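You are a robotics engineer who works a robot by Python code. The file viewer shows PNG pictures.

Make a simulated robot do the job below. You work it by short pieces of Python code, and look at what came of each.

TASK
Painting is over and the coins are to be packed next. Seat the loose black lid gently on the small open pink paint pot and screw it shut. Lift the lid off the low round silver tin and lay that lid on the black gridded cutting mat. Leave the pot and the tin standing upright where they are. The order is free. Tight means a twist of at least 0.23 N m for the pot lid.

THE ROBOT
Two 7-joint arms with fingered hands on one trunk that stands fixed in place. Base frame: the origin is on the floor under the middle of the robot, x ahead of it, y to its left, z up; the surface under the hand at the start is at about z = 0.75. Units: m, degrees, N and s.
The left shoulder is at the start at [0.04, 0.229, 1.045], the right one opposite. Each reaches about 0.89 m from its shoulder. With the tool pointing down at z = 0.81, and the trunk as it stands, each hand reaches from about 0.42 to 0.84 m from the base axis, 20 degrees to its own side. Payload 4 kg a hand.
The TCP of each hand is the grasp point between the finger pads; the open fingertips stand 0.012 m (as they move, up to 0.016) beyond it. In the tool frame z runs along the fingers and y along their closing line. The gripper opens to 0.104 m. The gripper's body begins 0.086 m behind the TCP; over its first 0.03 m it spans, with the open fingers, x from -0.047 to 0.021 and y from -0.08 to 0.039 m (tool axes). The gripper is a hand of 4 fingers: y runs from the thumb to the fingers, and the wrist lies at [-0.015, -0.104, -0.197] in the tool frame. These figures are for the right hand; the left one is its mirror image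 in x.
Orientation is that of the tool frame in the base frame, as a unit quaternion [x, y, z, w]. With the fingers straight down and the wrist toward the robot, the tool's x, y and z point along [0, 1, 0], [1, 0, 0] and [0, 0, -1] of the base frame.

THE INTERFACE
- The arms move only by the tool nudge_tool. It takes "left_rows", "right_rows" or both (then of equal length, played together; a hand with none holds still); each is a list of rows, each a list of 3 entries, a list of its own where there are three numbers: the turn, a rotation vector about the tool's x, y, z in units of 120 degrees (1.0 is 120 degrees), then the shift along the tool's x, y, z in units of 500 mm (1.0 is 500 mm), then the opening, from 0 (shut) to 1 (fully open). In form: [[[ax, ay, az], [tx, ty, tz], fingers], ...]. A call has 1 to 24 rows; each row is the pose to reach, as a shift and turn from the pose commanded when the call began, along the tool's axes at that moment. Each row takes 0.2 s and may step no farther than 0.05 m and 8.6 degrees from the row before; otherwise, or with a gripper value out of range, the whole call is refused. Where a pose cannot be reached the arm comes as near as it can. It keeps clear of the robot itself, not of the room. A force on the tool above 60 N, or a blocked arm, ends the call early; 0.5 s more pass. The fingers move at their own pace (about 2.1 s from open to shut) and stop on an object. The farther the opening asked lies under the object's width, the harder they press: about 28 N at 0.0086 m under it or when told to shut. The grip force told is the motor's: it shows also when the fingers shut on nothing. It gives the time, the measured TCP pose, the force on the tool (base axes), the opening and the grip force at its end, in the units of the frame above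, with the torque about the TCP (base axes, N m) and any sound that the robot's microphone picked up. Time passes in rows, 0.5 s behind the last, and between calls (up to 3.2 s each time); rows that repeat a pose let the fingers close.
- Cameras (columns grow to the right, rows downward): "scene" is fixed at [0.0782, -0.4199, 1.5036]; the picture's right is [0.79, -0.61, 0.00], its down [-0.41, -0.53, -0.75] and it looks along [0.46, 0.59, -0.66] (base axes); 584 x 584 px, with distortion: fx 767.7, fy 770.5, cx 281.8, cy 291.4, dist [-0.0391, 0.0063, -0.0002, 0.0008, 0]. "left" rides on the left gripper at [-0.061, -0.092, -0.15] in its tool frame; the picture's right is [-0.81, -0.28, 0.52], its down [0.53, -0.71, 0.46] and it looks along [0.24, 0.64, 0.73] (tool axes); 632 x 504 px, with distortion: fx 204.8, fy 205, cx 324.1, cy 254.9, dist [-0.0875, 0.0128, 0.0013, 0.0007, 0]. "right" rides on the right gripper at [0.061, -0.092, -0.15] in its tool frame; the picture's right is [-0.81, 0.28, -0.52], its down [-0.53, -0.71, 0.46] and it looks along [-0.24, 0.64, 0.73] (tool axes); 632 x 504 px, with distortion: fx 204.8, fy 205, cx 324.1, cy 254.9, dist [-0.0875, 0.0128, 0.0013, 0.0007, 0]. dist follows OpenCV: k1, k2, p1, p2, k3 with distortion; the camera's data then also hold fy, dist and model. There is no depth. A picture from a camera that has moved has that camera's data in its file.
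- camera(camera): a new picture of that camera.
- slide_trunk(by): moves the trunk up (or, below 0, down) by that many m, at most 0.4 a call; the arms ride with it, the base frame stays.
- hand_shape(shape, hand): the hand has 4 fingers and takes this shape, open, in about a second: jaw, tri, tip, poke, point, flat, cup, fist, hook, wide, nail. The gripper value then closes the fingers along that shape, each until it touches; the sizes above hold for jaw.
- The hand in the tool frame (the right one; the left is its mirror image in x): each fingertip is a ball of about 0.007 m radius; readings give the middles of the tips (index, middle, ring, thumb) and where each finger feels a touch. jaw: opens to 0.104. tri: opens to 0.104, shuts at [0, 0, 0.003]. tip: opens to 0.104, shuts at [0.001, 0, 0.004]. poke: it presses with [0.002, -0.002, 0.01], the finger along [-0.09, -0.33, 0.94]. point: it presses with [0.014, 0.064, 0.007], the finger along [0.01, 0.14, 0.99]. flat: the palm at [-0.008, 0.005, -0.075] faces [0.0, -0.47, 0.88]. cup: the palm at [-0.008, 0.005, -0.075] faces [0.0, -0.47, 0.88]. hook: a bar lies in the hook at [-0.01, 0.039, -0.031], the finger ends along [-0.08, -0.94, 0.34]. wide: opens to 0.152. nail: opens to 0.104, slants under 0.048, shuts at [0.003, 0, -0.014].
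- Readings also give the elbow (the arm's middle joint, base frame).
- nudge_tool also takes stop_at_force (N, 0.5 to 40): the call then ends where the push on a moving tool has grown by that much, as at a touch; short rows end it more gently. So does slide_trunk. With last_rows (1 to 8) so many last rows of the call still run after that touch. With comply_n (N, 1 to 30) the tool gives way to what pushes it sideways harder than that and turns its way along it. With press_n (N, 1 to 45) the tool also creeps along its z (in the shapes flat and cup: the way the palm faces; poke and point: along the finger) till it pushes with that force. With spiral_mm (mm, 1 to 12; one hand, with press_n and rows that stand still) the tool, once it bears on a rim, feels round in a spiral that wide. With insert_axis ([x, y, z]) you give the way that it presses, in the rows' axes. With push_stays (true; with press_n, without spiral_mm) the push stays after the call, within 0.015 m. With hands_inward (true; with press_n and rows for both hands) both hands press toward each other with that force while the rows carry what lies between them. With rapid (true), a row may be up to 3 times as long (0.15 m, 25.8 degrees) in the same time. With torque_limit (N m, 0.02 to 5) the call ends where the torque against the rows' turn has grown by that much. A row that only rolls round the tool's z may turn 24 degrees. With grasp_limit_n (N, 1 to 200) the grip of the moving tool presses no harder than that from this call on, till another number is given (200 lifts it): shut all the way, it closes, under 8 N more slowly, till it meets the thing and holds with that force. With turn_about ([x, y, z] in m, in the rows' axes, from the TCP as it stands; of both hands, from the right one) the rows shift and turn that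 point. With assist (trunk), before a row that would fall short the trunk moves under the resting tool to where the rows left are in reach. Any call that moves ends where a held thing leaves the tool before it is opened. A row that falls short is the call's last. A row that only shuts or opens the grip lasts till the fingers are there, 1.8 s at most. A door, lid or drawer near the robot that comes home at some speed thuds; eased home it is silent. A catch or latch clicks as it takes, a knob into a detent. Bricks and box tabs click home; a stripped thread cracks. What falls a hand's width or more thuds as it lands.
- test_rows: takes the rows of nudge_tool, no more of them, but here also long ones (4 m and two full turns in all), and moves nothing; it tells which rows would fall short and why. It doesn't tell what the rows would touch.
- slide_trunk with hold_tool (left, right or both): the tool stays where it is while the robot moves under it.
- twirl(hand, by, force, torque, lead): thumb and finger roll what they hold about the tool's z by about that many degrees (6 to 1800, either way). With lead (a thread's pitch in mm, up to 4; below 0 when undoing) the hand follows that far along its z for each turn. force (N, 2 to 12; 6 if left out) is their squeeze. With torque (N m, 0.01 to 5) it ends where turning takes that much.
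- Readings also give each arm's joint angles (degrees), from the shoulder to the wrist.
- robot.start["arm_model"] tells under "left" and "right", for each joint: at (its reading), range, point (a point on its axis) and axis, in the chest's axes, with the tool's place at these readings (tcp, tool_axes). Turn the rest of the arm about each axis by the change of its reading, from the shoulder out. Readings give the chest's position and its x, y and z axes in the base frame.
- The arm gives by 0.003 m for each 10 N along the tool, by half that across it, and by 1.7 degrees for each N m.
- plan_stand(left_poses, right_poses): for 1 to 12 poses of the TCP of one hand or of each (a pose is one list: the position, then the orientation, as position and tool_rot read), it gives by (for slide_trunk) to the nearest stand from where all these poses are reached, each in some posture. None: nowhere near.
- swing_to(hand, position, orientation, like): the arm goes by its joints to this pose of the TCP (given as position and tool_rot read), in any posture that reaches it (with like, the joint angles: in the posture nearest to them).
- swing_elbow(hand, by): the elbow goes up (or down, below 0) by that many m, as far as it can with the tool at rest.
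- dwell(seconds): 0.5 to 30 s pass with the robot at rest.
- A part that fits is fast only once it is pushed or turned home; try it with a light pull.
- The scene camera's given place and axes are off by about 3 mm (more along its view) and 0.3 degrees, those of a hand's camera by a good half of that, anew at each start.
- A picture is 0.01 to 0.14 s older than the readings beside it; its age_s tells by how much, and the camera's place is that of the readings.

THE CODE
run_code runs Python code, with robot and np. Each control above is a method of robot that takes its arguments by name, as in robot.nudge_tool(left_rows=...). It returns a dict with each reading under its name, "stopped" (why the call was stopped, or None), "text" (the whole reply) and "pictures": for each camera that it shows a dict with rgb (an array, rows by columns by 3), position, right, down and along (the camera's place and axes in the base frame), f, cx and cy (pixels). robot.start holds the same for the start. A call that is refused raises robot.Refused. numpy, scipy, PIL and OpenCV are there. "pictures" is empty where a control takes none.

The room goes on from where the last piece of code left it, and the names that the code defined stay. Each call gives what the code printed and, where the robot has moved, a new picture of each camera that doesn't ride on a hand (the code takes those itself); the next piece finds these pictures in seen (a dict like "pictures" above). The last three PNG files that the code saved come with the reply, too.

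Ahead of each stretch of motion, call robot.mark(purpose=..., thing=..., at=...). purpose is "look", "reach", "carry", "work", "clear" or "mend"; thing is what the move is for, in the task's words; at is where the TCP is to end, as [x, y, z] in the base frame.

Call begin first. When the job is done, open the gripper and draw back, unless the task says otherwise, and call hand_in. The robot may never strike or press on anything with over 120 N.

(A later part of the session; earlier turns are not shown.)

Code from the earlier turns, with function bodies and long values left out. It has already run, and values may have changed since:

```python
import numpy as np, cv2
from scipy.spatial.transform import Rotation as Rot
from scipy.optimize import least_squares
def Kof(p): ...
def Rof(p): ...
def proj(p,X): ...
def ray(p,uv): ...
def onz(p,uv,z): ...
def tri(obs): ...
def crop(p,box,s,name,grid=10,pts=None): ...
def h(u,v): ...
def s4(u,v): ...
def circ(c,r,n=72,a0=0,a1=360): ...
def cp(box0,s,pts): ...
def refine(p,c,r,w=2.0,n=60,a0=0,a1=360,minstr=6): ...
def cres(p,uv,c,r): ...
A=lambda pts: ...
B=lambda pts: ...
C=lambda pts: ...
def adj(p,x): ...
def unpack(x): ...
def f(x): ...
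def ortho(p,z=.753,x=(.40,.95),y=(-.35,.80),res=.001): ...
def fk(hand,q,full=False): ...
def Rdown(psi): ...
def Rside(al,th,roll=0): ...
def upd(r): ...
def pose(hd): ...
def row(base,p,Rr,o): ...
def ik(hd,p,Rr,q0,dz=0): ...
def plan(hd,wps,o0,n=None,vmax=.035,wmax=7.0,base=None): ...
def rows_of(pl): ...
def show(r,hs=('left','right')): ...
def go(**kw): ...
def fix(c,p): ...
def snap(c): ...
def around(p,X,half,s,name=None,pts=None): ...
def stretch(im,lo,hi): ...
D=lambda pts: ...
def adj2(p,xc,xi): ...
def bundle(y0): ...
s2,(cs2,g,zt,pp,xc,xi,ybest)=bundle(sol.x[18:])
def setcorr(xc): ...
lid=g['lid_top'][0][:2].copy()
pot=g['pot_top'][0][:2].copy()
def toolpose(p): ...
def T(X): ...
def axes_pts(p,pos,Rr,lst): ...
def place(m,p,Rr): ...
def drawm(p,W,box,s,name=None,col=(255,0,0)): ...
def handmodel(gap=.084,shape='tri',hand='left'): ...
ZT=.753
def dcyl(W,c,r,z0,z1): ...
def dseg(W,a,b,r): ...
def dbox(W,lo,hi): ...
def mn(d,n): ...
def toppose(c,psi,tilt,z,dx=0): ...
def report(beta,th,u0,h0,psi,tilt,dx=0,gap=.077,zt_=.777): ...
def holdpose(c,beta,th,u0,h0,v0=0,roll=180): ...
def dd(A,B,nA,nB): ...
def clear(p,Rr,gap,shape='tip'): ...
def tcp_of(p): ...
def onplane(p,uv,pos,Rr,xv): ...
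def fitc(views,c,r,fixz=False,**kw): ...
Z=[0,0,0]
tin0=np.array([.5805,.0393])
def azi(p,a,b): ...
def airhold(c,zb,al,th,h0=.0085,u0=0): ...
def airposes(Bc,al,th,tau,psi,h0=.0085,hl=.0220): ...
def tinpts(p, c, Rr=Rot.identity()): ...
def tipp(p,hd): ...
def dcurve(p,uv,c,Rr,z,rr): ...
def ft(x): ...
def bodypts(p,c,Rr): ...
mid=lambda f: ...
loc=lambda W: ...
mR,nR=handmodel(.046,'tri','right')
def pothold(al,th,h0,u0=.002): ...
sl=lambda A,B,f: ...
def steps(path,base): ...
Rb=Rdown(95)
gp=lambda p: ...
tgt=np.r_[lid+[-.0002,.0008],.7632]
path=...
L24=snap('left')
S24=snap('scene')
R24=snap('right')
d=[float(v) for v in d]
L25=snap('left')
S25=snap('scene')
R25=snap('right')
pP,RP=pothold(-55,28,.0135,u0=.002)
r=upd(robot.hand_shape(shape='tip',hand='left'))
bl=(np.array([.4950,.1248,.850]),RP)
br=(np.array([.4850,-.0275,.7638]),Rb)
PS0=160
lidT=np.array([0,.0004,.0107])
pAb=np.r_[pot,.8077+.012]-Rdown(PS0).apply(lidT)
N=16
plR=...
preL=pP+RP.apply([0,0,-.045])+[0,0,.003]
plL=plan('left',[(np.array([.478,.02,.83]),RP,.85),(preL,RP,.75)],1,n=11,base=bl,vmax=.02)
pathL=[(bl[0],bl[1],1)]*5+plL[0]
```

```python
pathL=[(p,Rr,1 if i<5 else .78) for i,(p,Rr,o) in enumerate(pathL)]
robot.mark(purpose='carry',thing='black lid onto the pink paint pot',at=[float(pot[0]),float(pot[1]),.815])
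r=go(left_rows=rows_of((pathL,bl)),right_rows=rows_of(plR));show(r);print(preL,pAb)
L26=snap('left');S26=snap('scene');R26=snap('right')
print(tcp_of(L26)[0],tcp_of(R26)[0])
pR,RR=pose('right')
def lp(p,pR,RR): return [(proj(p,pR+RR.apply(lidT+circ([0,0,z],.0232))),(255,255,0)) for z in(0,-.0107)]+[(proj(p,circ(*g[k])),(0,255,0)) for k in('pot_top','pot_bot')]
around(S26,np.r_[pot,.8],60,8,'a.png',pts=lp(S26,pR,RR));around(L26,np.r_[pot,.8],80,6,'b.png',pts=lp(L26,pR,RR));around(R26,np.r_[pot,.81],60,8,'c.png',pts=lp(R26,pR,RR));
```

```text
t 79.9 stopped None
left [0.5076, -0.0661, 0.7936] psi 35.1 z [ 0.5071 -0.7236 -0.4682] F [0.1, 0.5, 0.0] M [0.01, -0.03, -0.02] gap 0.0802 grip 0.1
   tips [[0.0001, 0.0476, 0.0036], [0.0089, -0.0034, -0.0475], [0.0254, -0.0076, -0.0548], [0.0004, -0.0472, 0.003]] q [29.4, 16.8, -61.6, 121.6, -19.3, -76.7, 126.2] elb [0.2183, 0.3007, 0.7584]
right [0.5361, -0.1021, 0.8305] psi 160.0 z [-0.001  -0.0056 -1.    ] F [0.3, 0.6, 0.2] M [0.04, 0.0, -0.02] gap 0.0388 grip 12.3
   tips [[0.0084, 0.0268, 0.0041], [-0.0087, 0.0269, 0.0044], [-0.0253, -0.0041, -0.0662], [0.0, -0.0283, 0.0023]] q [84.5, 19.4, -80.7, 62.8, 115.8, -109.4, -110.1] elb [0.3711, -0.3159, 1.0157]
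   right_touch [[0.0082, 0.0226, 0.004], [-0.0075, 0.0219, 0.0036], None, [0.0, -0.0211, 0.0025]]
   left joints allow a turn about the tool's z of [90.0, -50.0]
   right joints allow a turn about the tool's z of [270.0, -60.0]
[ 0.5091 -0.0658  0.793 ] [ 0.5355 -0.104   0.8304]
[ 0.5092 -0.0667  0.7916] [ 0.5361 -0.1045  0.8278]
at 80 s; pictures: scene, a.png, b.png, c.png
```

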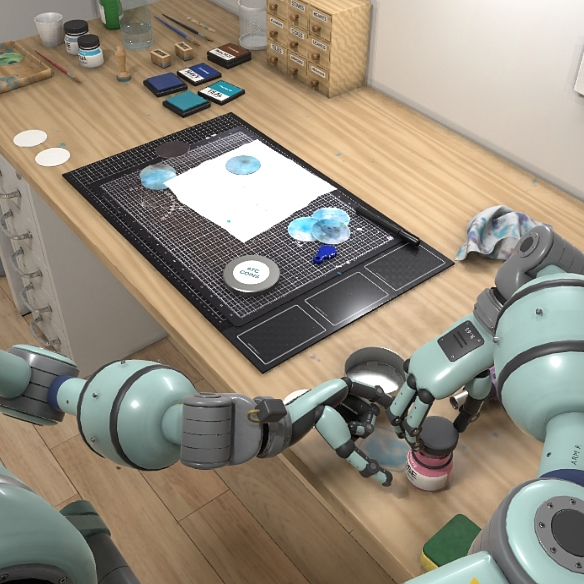

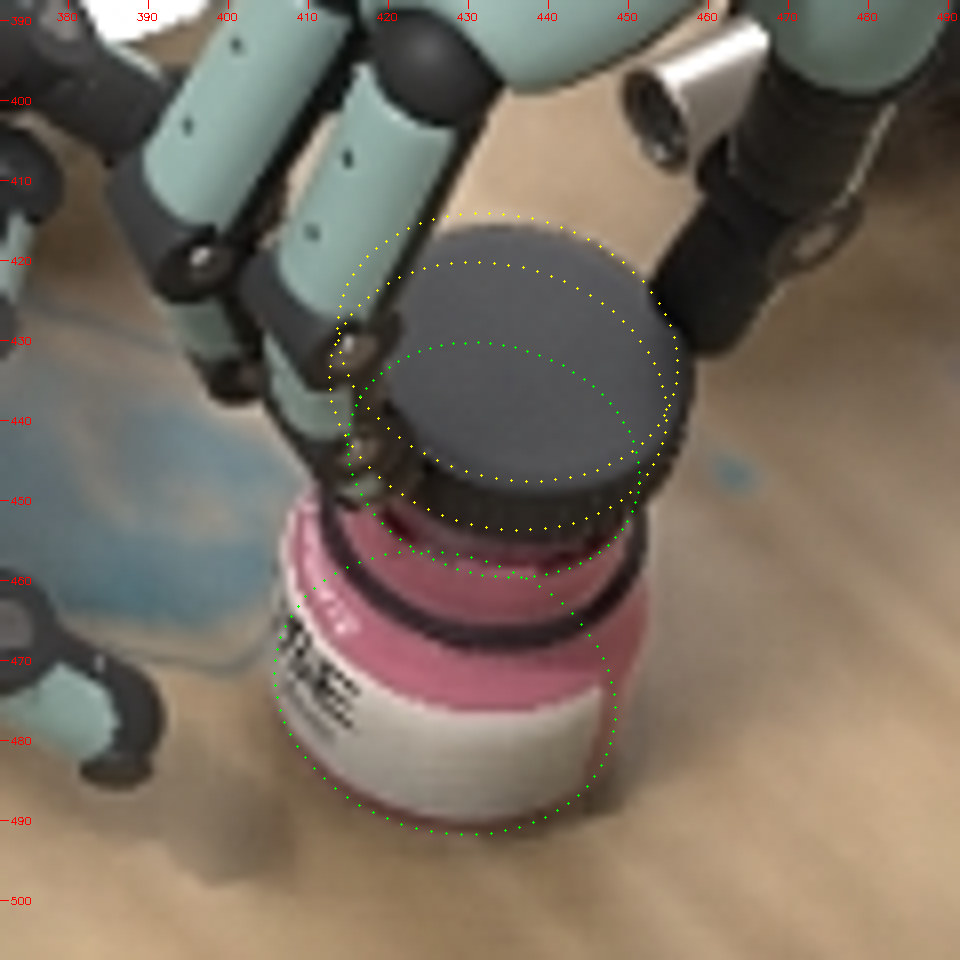

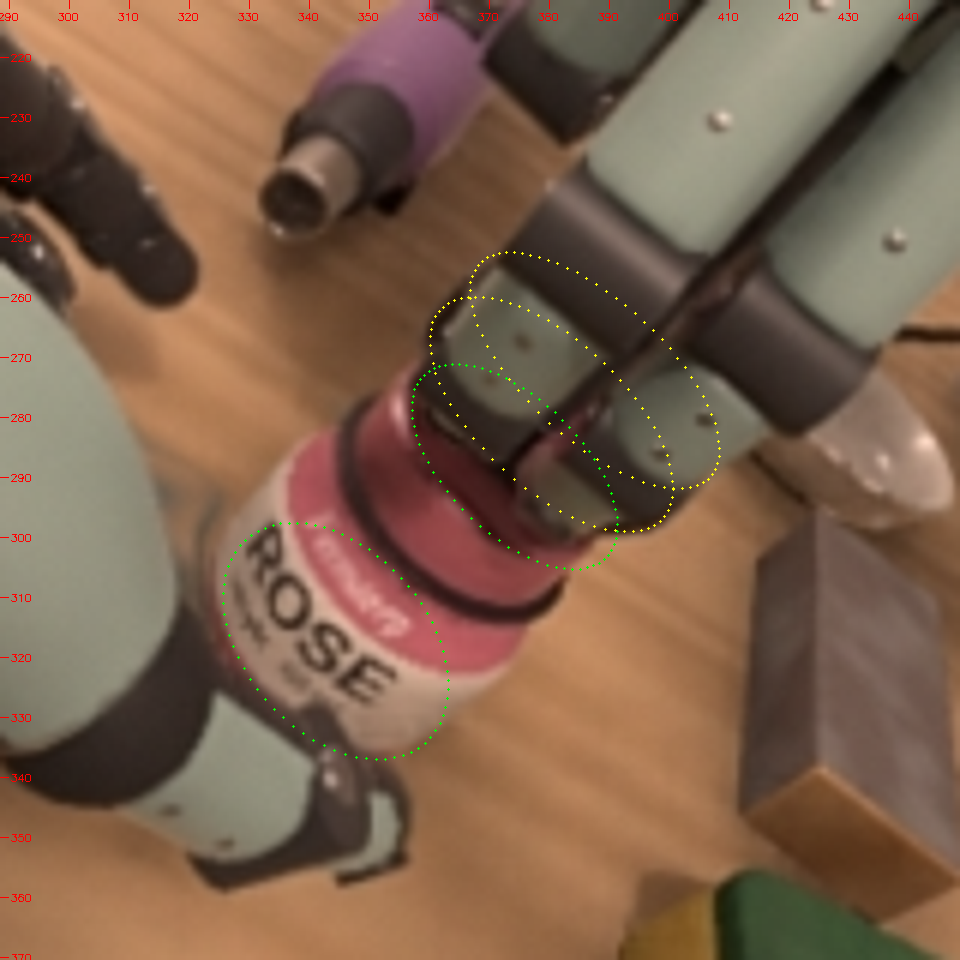

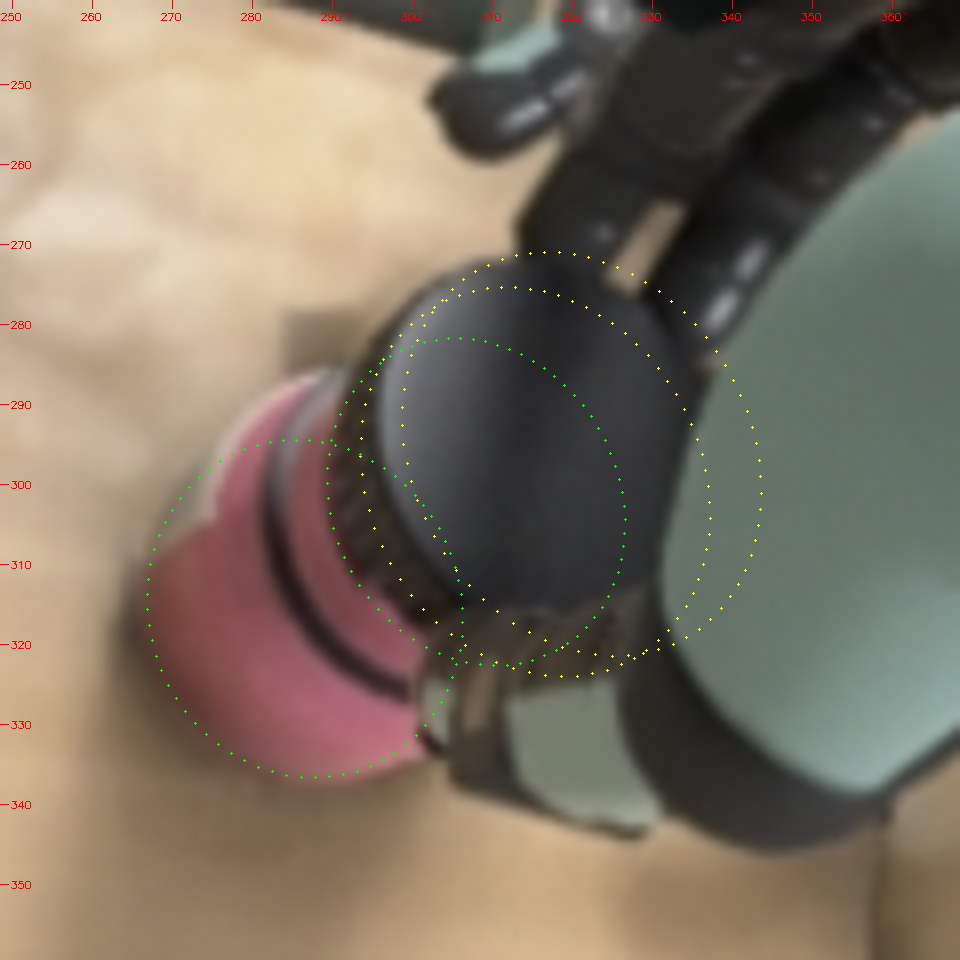

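```python
robot.mark(purpose='reach',thing='small pink paint pot, to hold it',at=[float(v) for v in pP])
bl=(np.array([.5087,-.0664,.7926]),RP)
pl=plan('left',[(pP,RP,.78)],.78,vmax=.012,base=bl)
r=go(left_rows=rows_of(pl),stop_at_force=3);show(r,['left']);print(pP)
L27=snap('left');S27=snap('scene');R27=snap('right')
print(tcp_of(L27)[0],tcp_of(R27)[0])
pR,RR=tcp_of(R27)
around(S27,np.r_[pot,.79],60,8,'a.png',pts=lp(S27,pR,RR)+[tipp(S27,'left')]);around(L27,np.r_[pot,.79],80,6,'b.png',pts=lp(L27,pR,RR));around(R27,np.r_[pot,.79],70,7,'c.png',pts=lp(R27,pR,RR)+[tipp(R27,'left')]);
```

```text
t 82.3 stopped None
left [0.5322, -0.0968, 0.7688] psi 35.1 z [ 0.5071 -0.7236 -0.4682] F [0.1, 0.2, 0.7] M [-0.03, 0.0, -0.03] gap 0.0802 grip 0.0
   tips [[0.0001, 0.0476, 0.0036], [0.0089, -0.0034, -0.0475], [0.0254, -0.0076, -0.0548], [0.0004, -0.0472, 0.003]] q [30.5, 11.9, -62.8, 111.7, -21.5, -72.1, 128.3] elb [0.2255, 0.2748, 0.7565]
   right_touch [[0.0075, 0.0228, 0.0042], [-0.0078, 0.0223, 0.0038], None, [0.0004, -0.0223, 0.0033]]
   left joints allow a turn about the tool's z of [230.0, -40.0]
[ 0.5319 -0.0984  0.7688]
[ 0.5321 -0.1001  0.7696] [ 0.538  -0.1053  0.8287]
at 82 s; pictures: scene, a.png, b.png, c.png
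```

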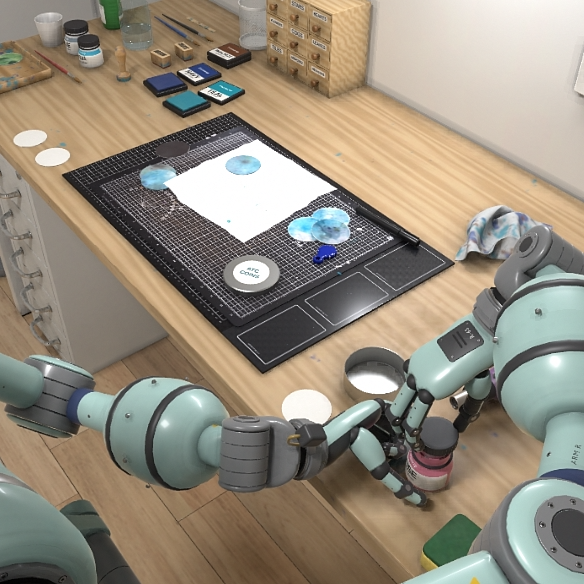

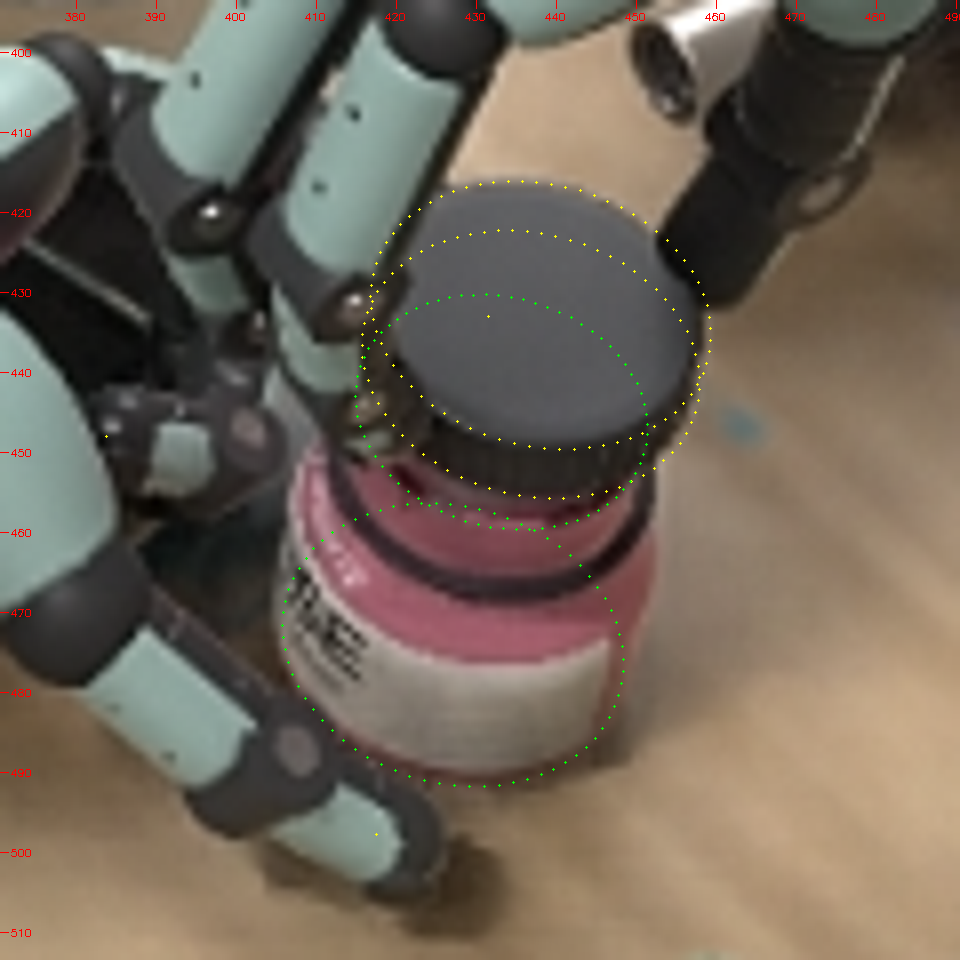

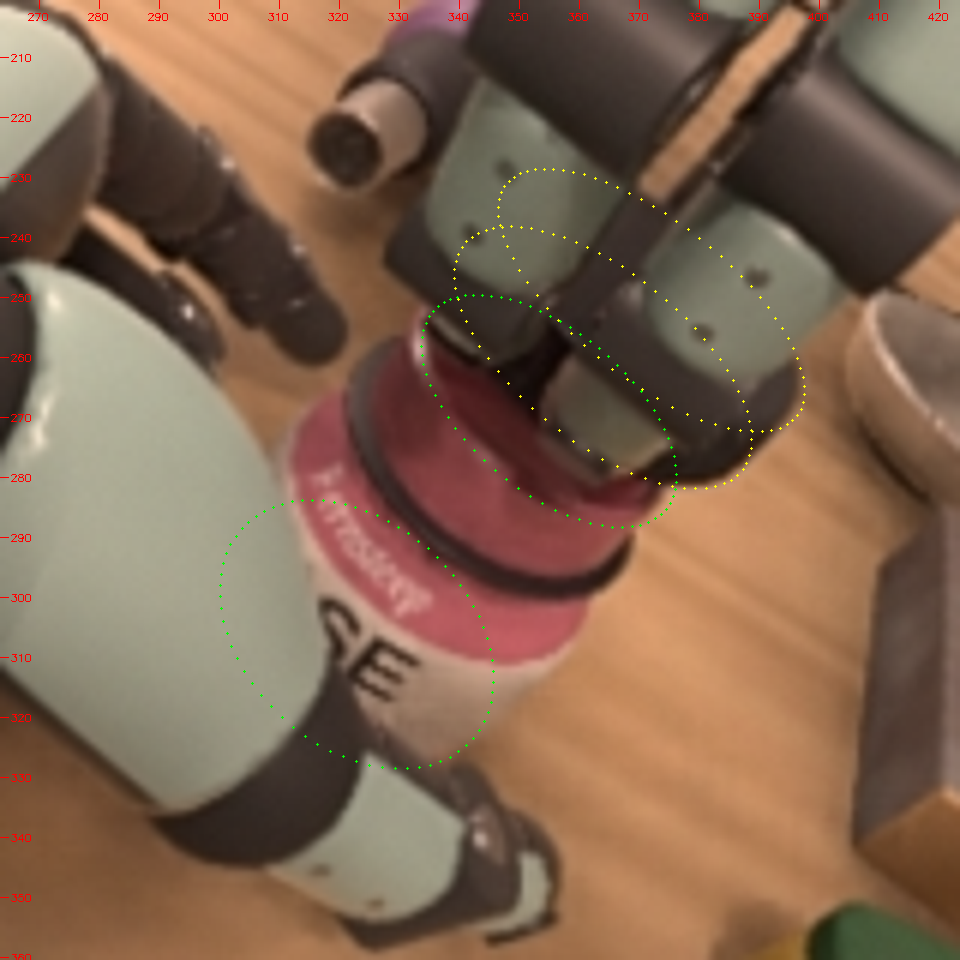

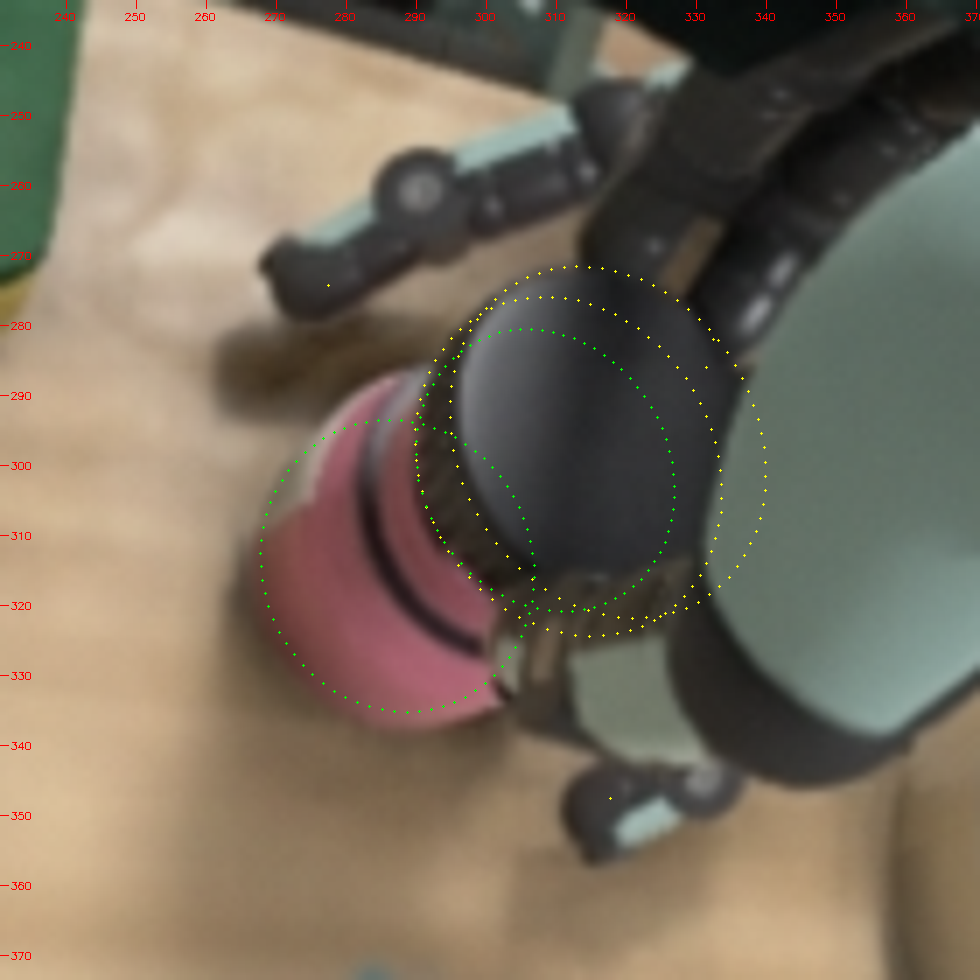

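```python
d=[float(v) for v in RP.inv().apply(.0015*np.array([np.cos(np.radians(-55)),np.sin(np.radians(-55)),0]))/.5]
r=go(left_rows=[[Z,d,.62],[Z,d,.3],[Z,d,.3]],grasp_limit_n=18);show(r)
L28=snap('left');S28=snap('scene');R28=snap('right')
print(tcp_of(L28)[0],tcp_of(R28)[0])
a,b=pose('left')
for t in r['left_touch']:
    if t is not None: print(a+b.apply(t))
pR,RR=tcp_of(R28)
crop(S28,(395,405,470,500),12,'a.png');crop(L28,(295,225,405,345),9,'b.png');crop(R28,(255,255,345,360),10,'c.png');
```

```text
t 84.1 stopped None
left [0.5325, -0.099, 0.769] psi 35.1 z [ 0.5062 -0.7227 -0.4707] F [1.0, -0.4, -0.1] M [-0.01, 0.0, -0.01] gap 0.0431 grip 18.1
   tips [[0.0002, 0.0281, 0.0038], [0.0097, -0.0034, -0.0544], [0.0255, -0.0066, -0.0621], [-0.0003, -0.0315, 0.003]] q [30.6, 11.8, -62.7, 111.4, -21.5, -71.9, 128.3] elb [0.2278, 0.271, 0.7586]
right [0.5351, -0.103, 0.831] psi 159.9 z [-0.0043 -0.0079 -1.    ] F [-0.6, 0.2, -0.6] M [0.01, 0.01, -0.02] gap 0.0381 grip 12.1
   tips [[0.0084, 0.0268, 0.0041], [-0.0087, 0.0269, 0.0044], [-0.0253, -0.0041, -0.0662], [0.0, -0.0283, 0.0023]] q [84.4, 19.5, -80.6, 63.2, 115.7, -109.2, -109.8] elb [0.3744, -0.3171, 1.0181]
   left_mean force [0.1, -0.05, 0.32]
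   left_touch [[-0.0012, 0.0241, 0.0044], None, None, [0.0004, -0.0276, 0.0024]]
   right_mean force [-0.02, -0.06, -0.36]
   right_touch [[0.0083, 0.0234, 0.0039], [-0.0075, 0.0223, 0.0037], None, [0.0003, -0.0217, 0.0026]]
   left joints allow a turn about the tool's z of [230.0, -40.0]
[ 0.5333 -0.1005  0.7678] [ 0.5381 -0.1053  0.8287]
[ 0.5548 -0.0888  0.7679]
[ 0.511  -0.1164  0.7676]
at 84 s; pictures: scene, a.png, b.png, c.png
```

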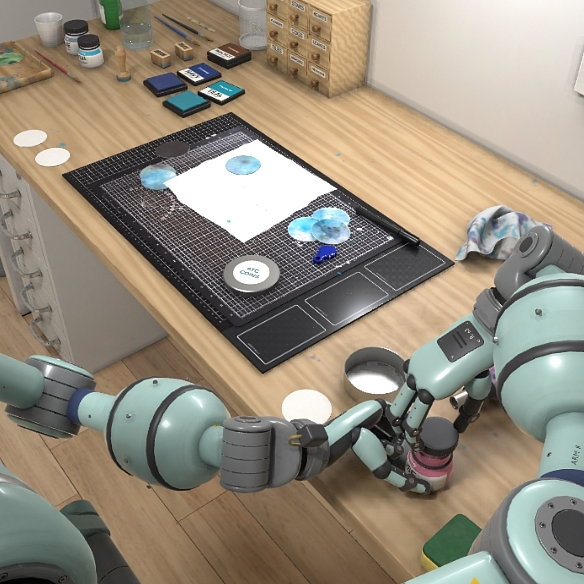

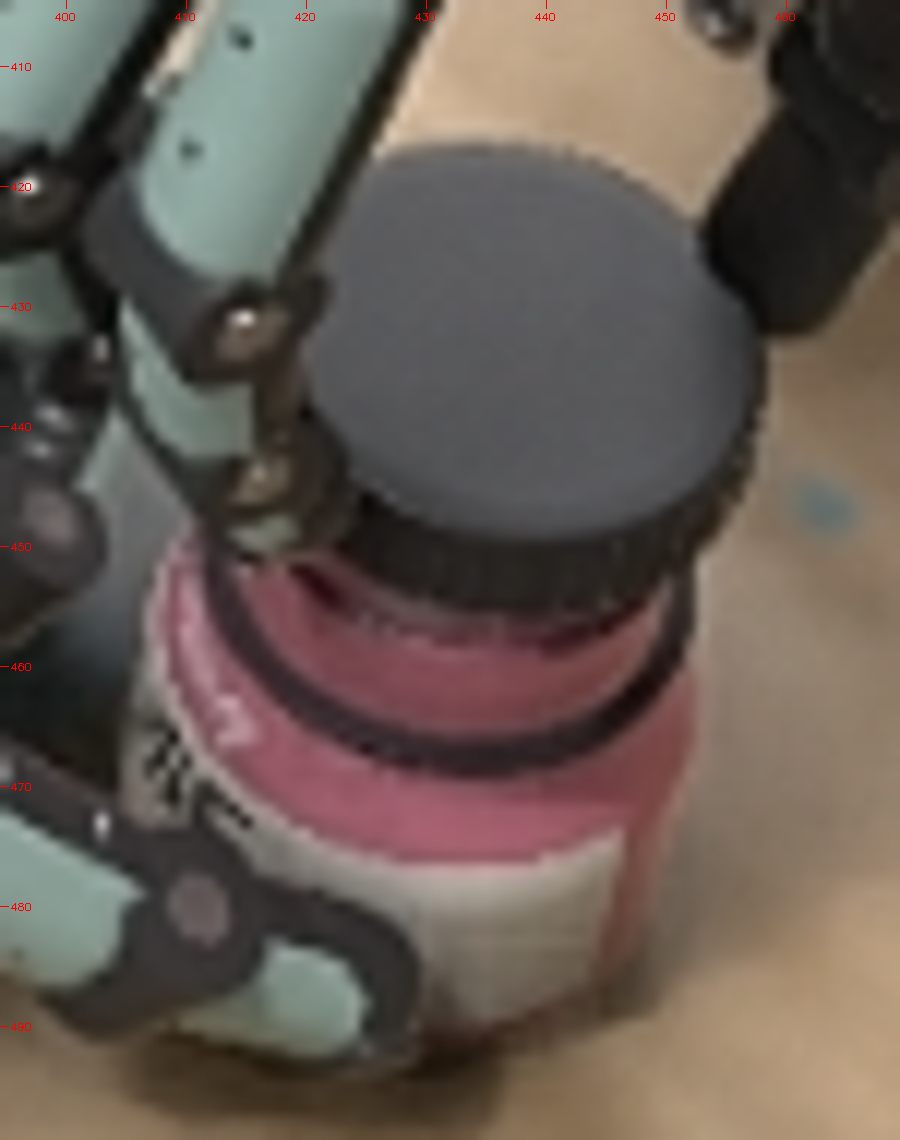

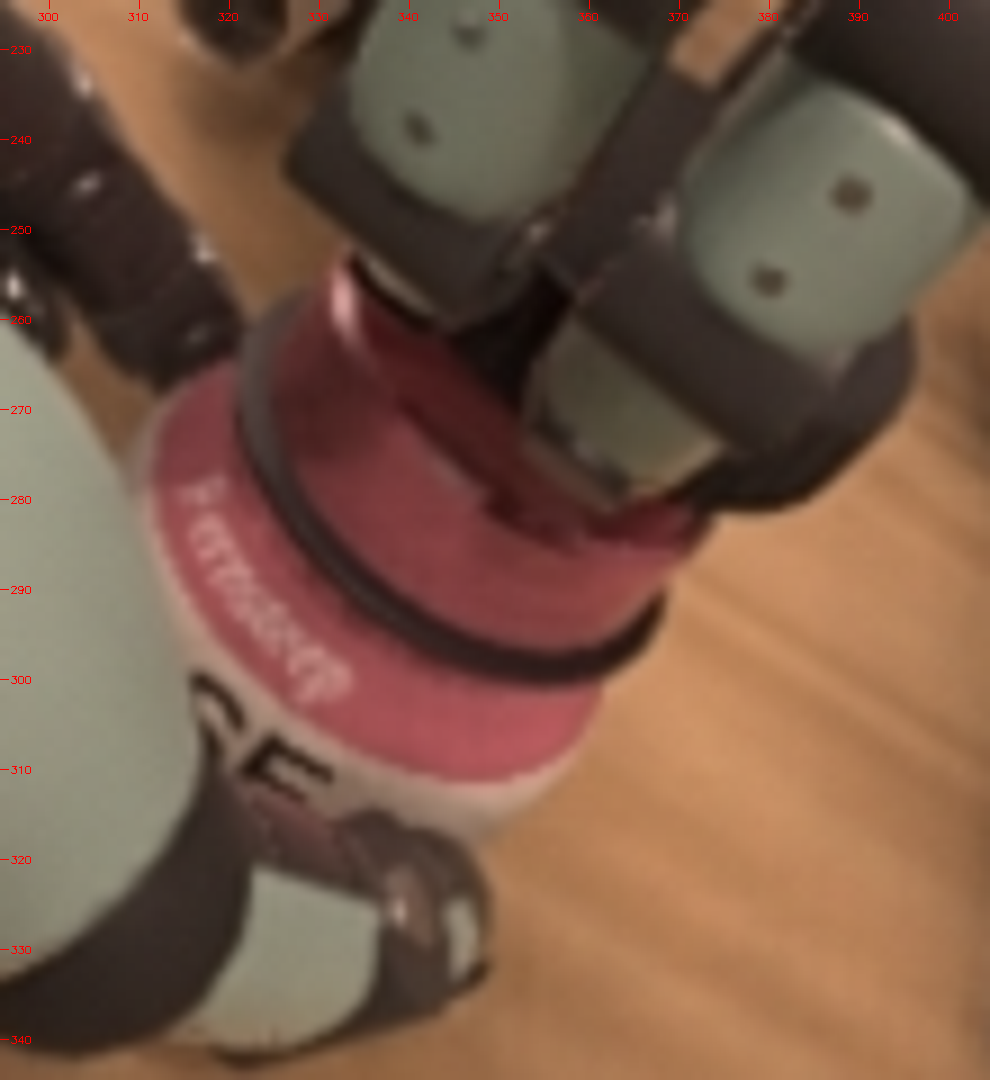

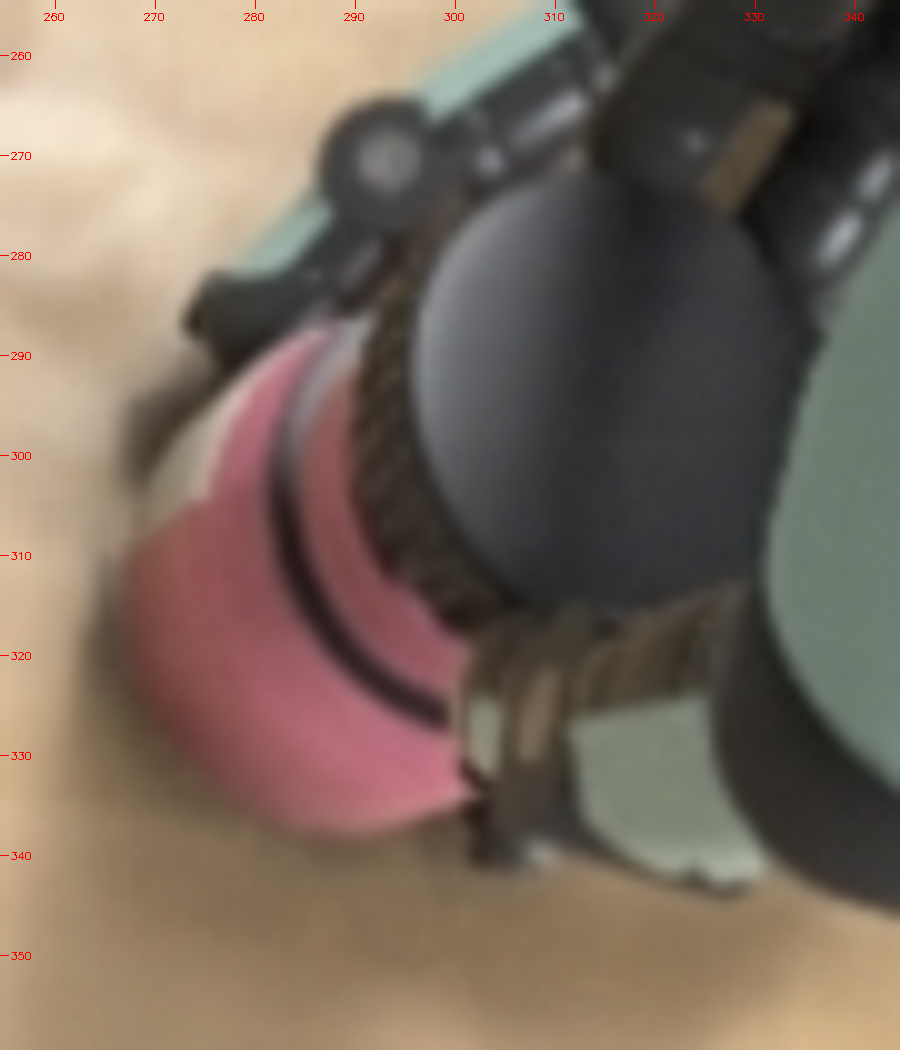

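```python
cS=lambda q:cp((395,405),12,q);cL=lambda q:cp((295,225),9,q);cR=lambda q:cp((255,255),10,q)
O={'ring':{'S':cS([(218,575),(240,630),(290,690),(360,732),(440,755),(510,756),(590,735),(650,685),(682,620),(683,580)]),
           'L':cL([(280,315),(257,365),(262,440),(300,515),(370,590),(450,643),(540,668),(610,657),(650,620)]),
           'R':cR([(345,335),(305,385),(284,450),(283,520),(305,595),(345,660),(395,700),(440,720)])},
   'label':{'S':cS([(160,665),(200,750),(270,815),(360,853),(450,864),(540,857),(615,830)]),
            'L':cL([(153,460),(175,540),(230,625),(310,705),(400,762),(480,784),(550,770)]),
            'R':cR([(300,335),(255,385),(222,445),(208,495)])},
   'ltop':{'S':cS([(400,150),(480,142),(570,155),(650,190),(700,228),(750,295),(757,370),(735,440),(680,500),(600,533),(520,540),(440,525),(370,485),(320,415)]),
           'R':cR([(560,182),(500,210),(450,262),(420,330),(415,400),(430,480),(465,550),(510,595),(740,218),(780,265),(812,330)]),'L':cL([(916,355),(905,322)])},
   'lbot':{'S':cS([(370,565),(430,597),(500,613),(570,613),(640,595),(695,555),(740,495)]),
           'R':cR([(372,305),(357,380),(353,450),(362,520),(400,575),(440,620)]),'L':cL([(720,513),(770,513),(820,497)])}}
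def cresT(p,uv,c,Rr,rr):
    q=proj(p,c+Rr.apply(circ([0,0,0],rr,180)));i=np.linalg.norm(uv[:,None]-q[None],axis=2).argmin(1)
    t=q[(i+1)%180]-q[i-1];t/=np.linalg.norm(t,axis=1,keepdims=True);e=uv-q[i];return e[:,0]*t[:,1]-e[:,1]*t[:,0]
def relfit(V,O,lid0,show_=True):
    def un(x):
        C={k:dict(V[k],position=V[k]['position']+x[3*i:3*i+3]) for i,k in enumerate('SLR')}
        y=x[9:];Rp=Rot.from_rotvec([y[2],y[3],0]);Rl=Rot.from_rotvec([y[7],y[8],0]);b=np.r_[y[:2],ZT];l=y[4:7]
        G={'ring':(b+Rp.apply([0,0,y[9]]),Rp,y[10]),'label':(b+Rp.apply([0,0,y[11]]),Rp,y[12]),'ltop':(l+Rl.apply([0,0,y[13]]),Rl,y[14]),'lbot':(l,Rl,y[15])}
        return C,G,y,b+Rp.apply([0,0,.0547])
    pri=np.array([.044,.0215,.029,.026,.0105,.0227,.0233])
    def f(x):
        C,G,y,_=un(x)
        return np.concatenate([cresT(C[c],uv,*G[k])/.3 for k in O for c,uv in O[k].items()]+[x[:3]/.0003,x[3:9]/.0015,y[2:4]/.01,y[7:9]/.05,(y[9:]-pri)/[.002,.001,.002,.001,.001,.0005,.0005]])
    x0=np.r_[np.zeros(9),pot,0,0,lid0,0,0,pri]
    s=least_squares(f,x0,x_scale=.001,loss='soft_l1');C,G,y,top=un(s.x)
    cov=np.linalg.inv(s.jac.T@s.jac)
    if show_:
        print('cost',s.cost,len(s.fun),'cams',s.x[:9]*1000);print('pot',y[:2],'tilt',np.degrees(y[2:4]),'top',top);print('lid bottom',y[4:7],'tilt',np.degrees(y[7:9]),'+-',np.degrees(np.sqrt(np.diag(cov))[16:18]),'dims',y[9:]);print('lid-top offset mm',(y[4:7]-top)*1000)
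    return C,G,y,top
C,G,y,top=relfit({'S':S28,'L':L28,'R':R28},O,np.r_[pot,.819])
ov=lambda p:[(proj(p,c+Rr.apply(circ([0,0,0],rr))),(0,255,0)) for c,Rr,rr in G.values()]+[(proj(p,circ(top,.0203)),(0,255,255))]
crop(C['S'],(395,405,470,500),12,'a.png',pts=ov(C['S']));crop(C['L'],(295,225,405,345),9,'b.png',pts=ov(C['L']));crop(C['R'],(255,255,345,360),10,'c.png',pts=ov(C['R']));
print(tcp_of(R28)[1].as_matrix()[:,2],tcp_of(R25)[1].as_matrix()[:,2],tcp_of(R26)[1].as_matrix()[:,2])
```

```text
cost 43.18205330759294 108 cams [ 0.0331 -0.0187  0.0137 -0.2083  0.0008  0.6669 -0.676   0.4899 -0.4233]
pot [ 0.5361 -0.1027] tilt [0.5811 0.2209] top [ 0.5363 -0.1033  0.8077]
lid bottom [ 0.5372 -0.1043  0.8183] tilt [ 0.745 -0.401] +- [1.0063 0.7351] dims [0.041  0.0223 0.0297 0.0263 0.0104 0.0225 0.0236]
lid-top offset mm [ 0.8773 -1.034  10.5644]
[-0.0033 -0.0083 -1.    ] [-0.0043  0.0023 -1.    ] [-0.0014 -0.0052 -1.    ]
at 84 s; pictures: a.png, b.png, c.png
```

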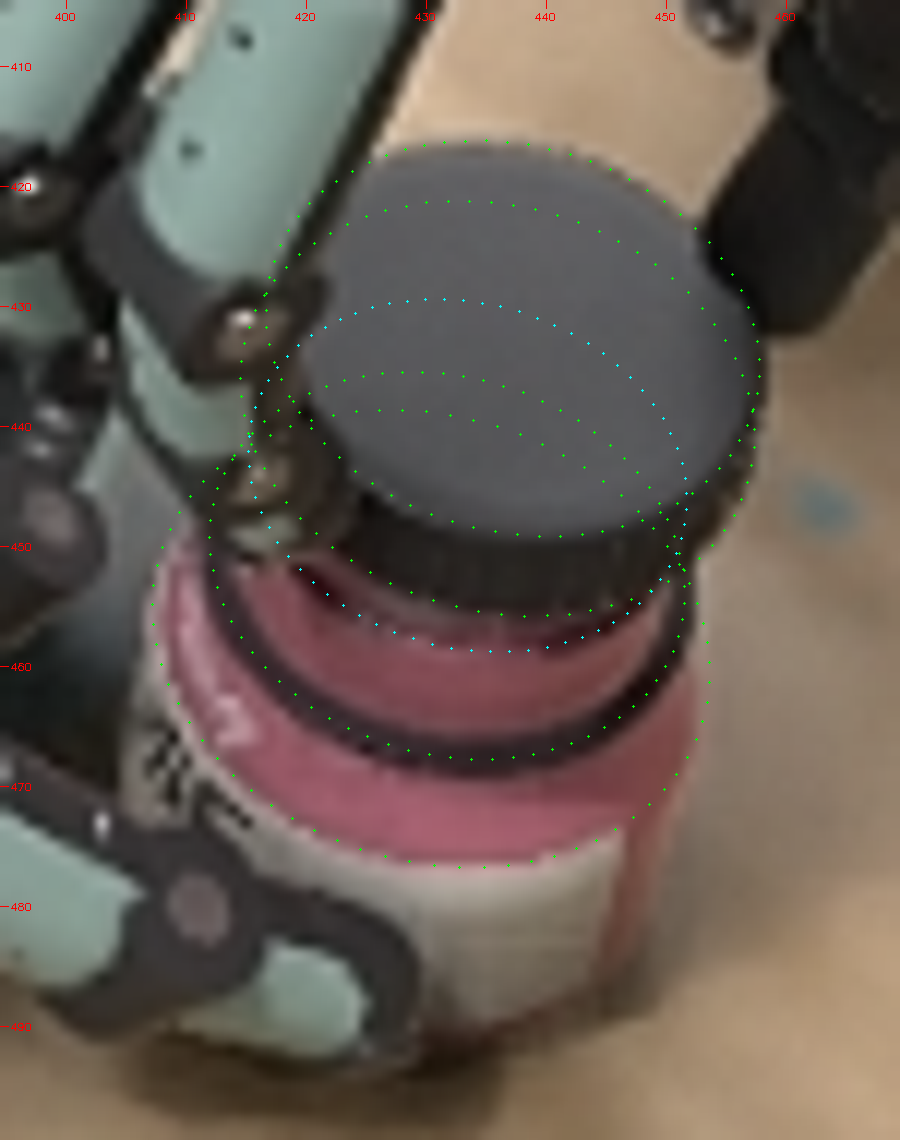

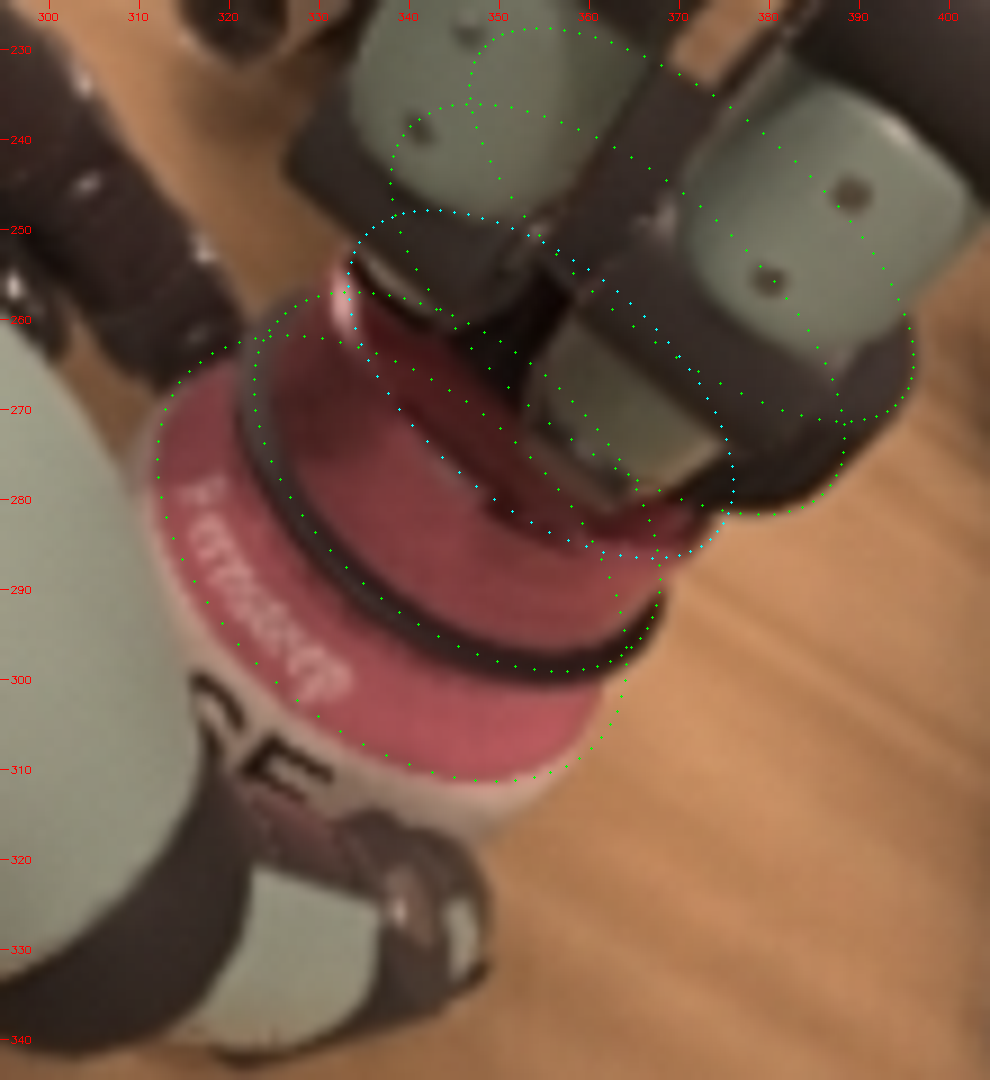

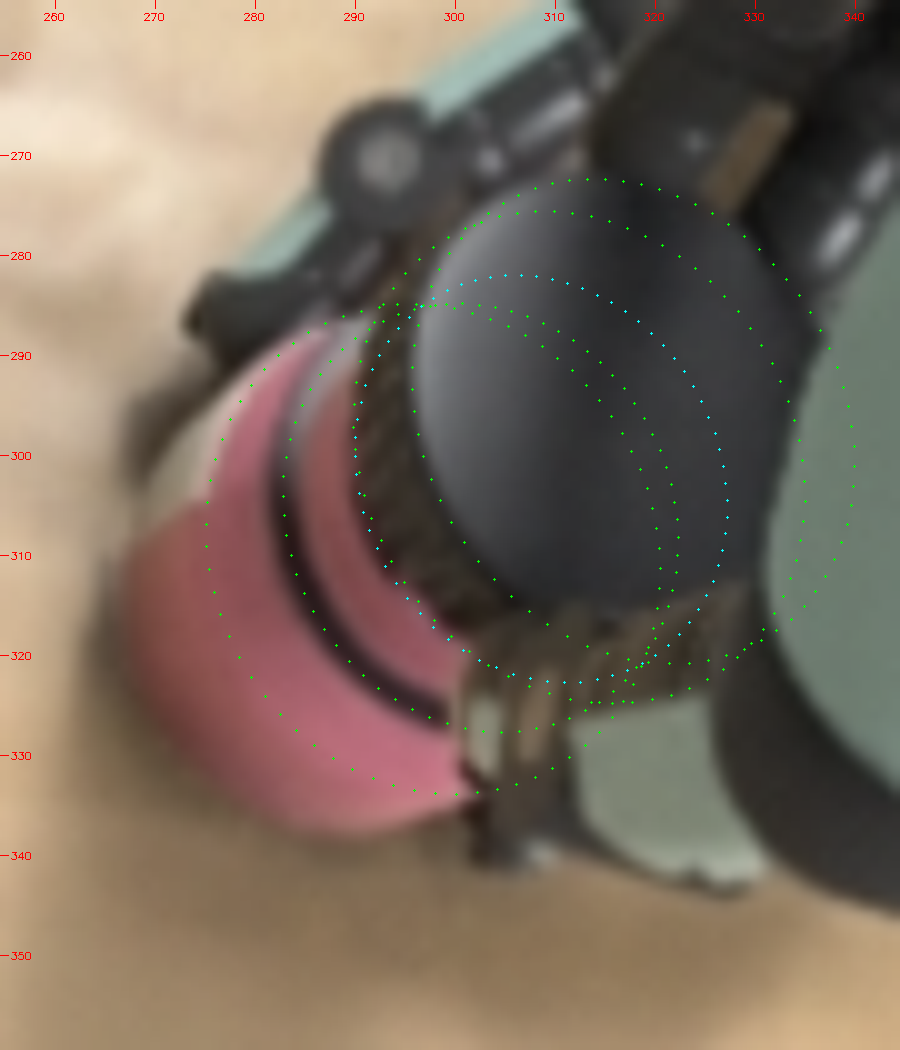

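```python
robot.mark(purpose='carry',thing='seat the black lid gently on the pink paint pot',at=[.5362,-.1033,.813])
zc=np.array([-.003,-.007,-1]);zc/=np.linalg.norm(zc)
Rc_=Rot.from_rotvec(np.cross([0,0,-1.],zc))*Rdown(160)
br=(np.array([.5372,-.1043,.829]),Rc_)
path=[(br[0]+np.array([-.0009,.0010,0])*min(1,(i+1)/2)+[0,0,-d],Rdown(160),.3) for i,d in enumerate((.003,.006,.008,.0095,.011,.0125,.014,.0155,.017,.0185,.02,.0215))]
r=go(right_rows=rows_of((path,br)),stop_at_force=2);show(r)
L29=snap('left');S29=snap('scene');R29=snap('right')
print(tcp_of(L29)[0],tcp_of(R29)[0])
crop(S29,(395,405,470,500),12,'a.png',pts=ov(S29)[:2]);crop(L29,(295,225,405,345),9,'b.png');crop(R29,(255,255,345,360),10,'c.png');
```

```text
t 86.0 stopped stopped in row 7 (right hand): the force on the tool changed by as much as was asked; the commanded pose now lies on the row's line, as far along as the tool got
left [0.5324, -0.099, 0.769] psi 35.1 z [ 0.5062 -0.7227 -0.4707] F [0.0, -0.5, -0.3] M [-0.01, -0.01, 0.01] gap 0.0427 grip 17.7
   tips [[-0.0011, 0.0282, 0.0036], [0.009, -0.0026, -0.0585], [0.0251, -0.0044, -0.0649], [-0.0003, -0.0315, 0.003]] q [30.6, 11.8, -62.7, 111.5, -21.4, -72.0, 128.3] elb [0.2275, 0.2729, 0.7579]
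right [0.5333, -0.1013, 0.8192] psi 159.9 z [ 0.0023 -0.0033 -1.    ] F [-0.1, -0.2, -0.3] M [0.02, -0.01, -0.02] gap 0.0381 grip 12.1
   tips [[0.0084, 0.0268, 0.0041], [-0.0086, 0.0264, 0.0048], [-0.0253, -0.0041, -0.0662], [0.0, -0.0283, 0.0023]] q [83.3, 19.8, -80.7, 63.6, 115.0, -108.2, -110.4] elb [0.3742, -0.3189, 1.0127]
   left_touch [[-0.0009, 0.0241, 0.0035], None, None, [-0.0001, -0.0278, 0.0016]]
   right_touch [[0.0084, 0.0219, 0.0044], [-0.0064, 0.0219, 0.004], None, [0.0012, -0.0224, 0.0034]]
   right joints allow a turn about the tool's z of [270.0, -60.0]
   stopped in row 7 (right hand) the force on the tool changed by as much as was asked; the commanded pose now lies on the row's line, as far along as the tool got
[ 0.5332 -0.1006  0.7678] [ 0.5347 -0.1055  0.8172]
at 86 s; pictures: scene, a.png, b.png, c.png
```

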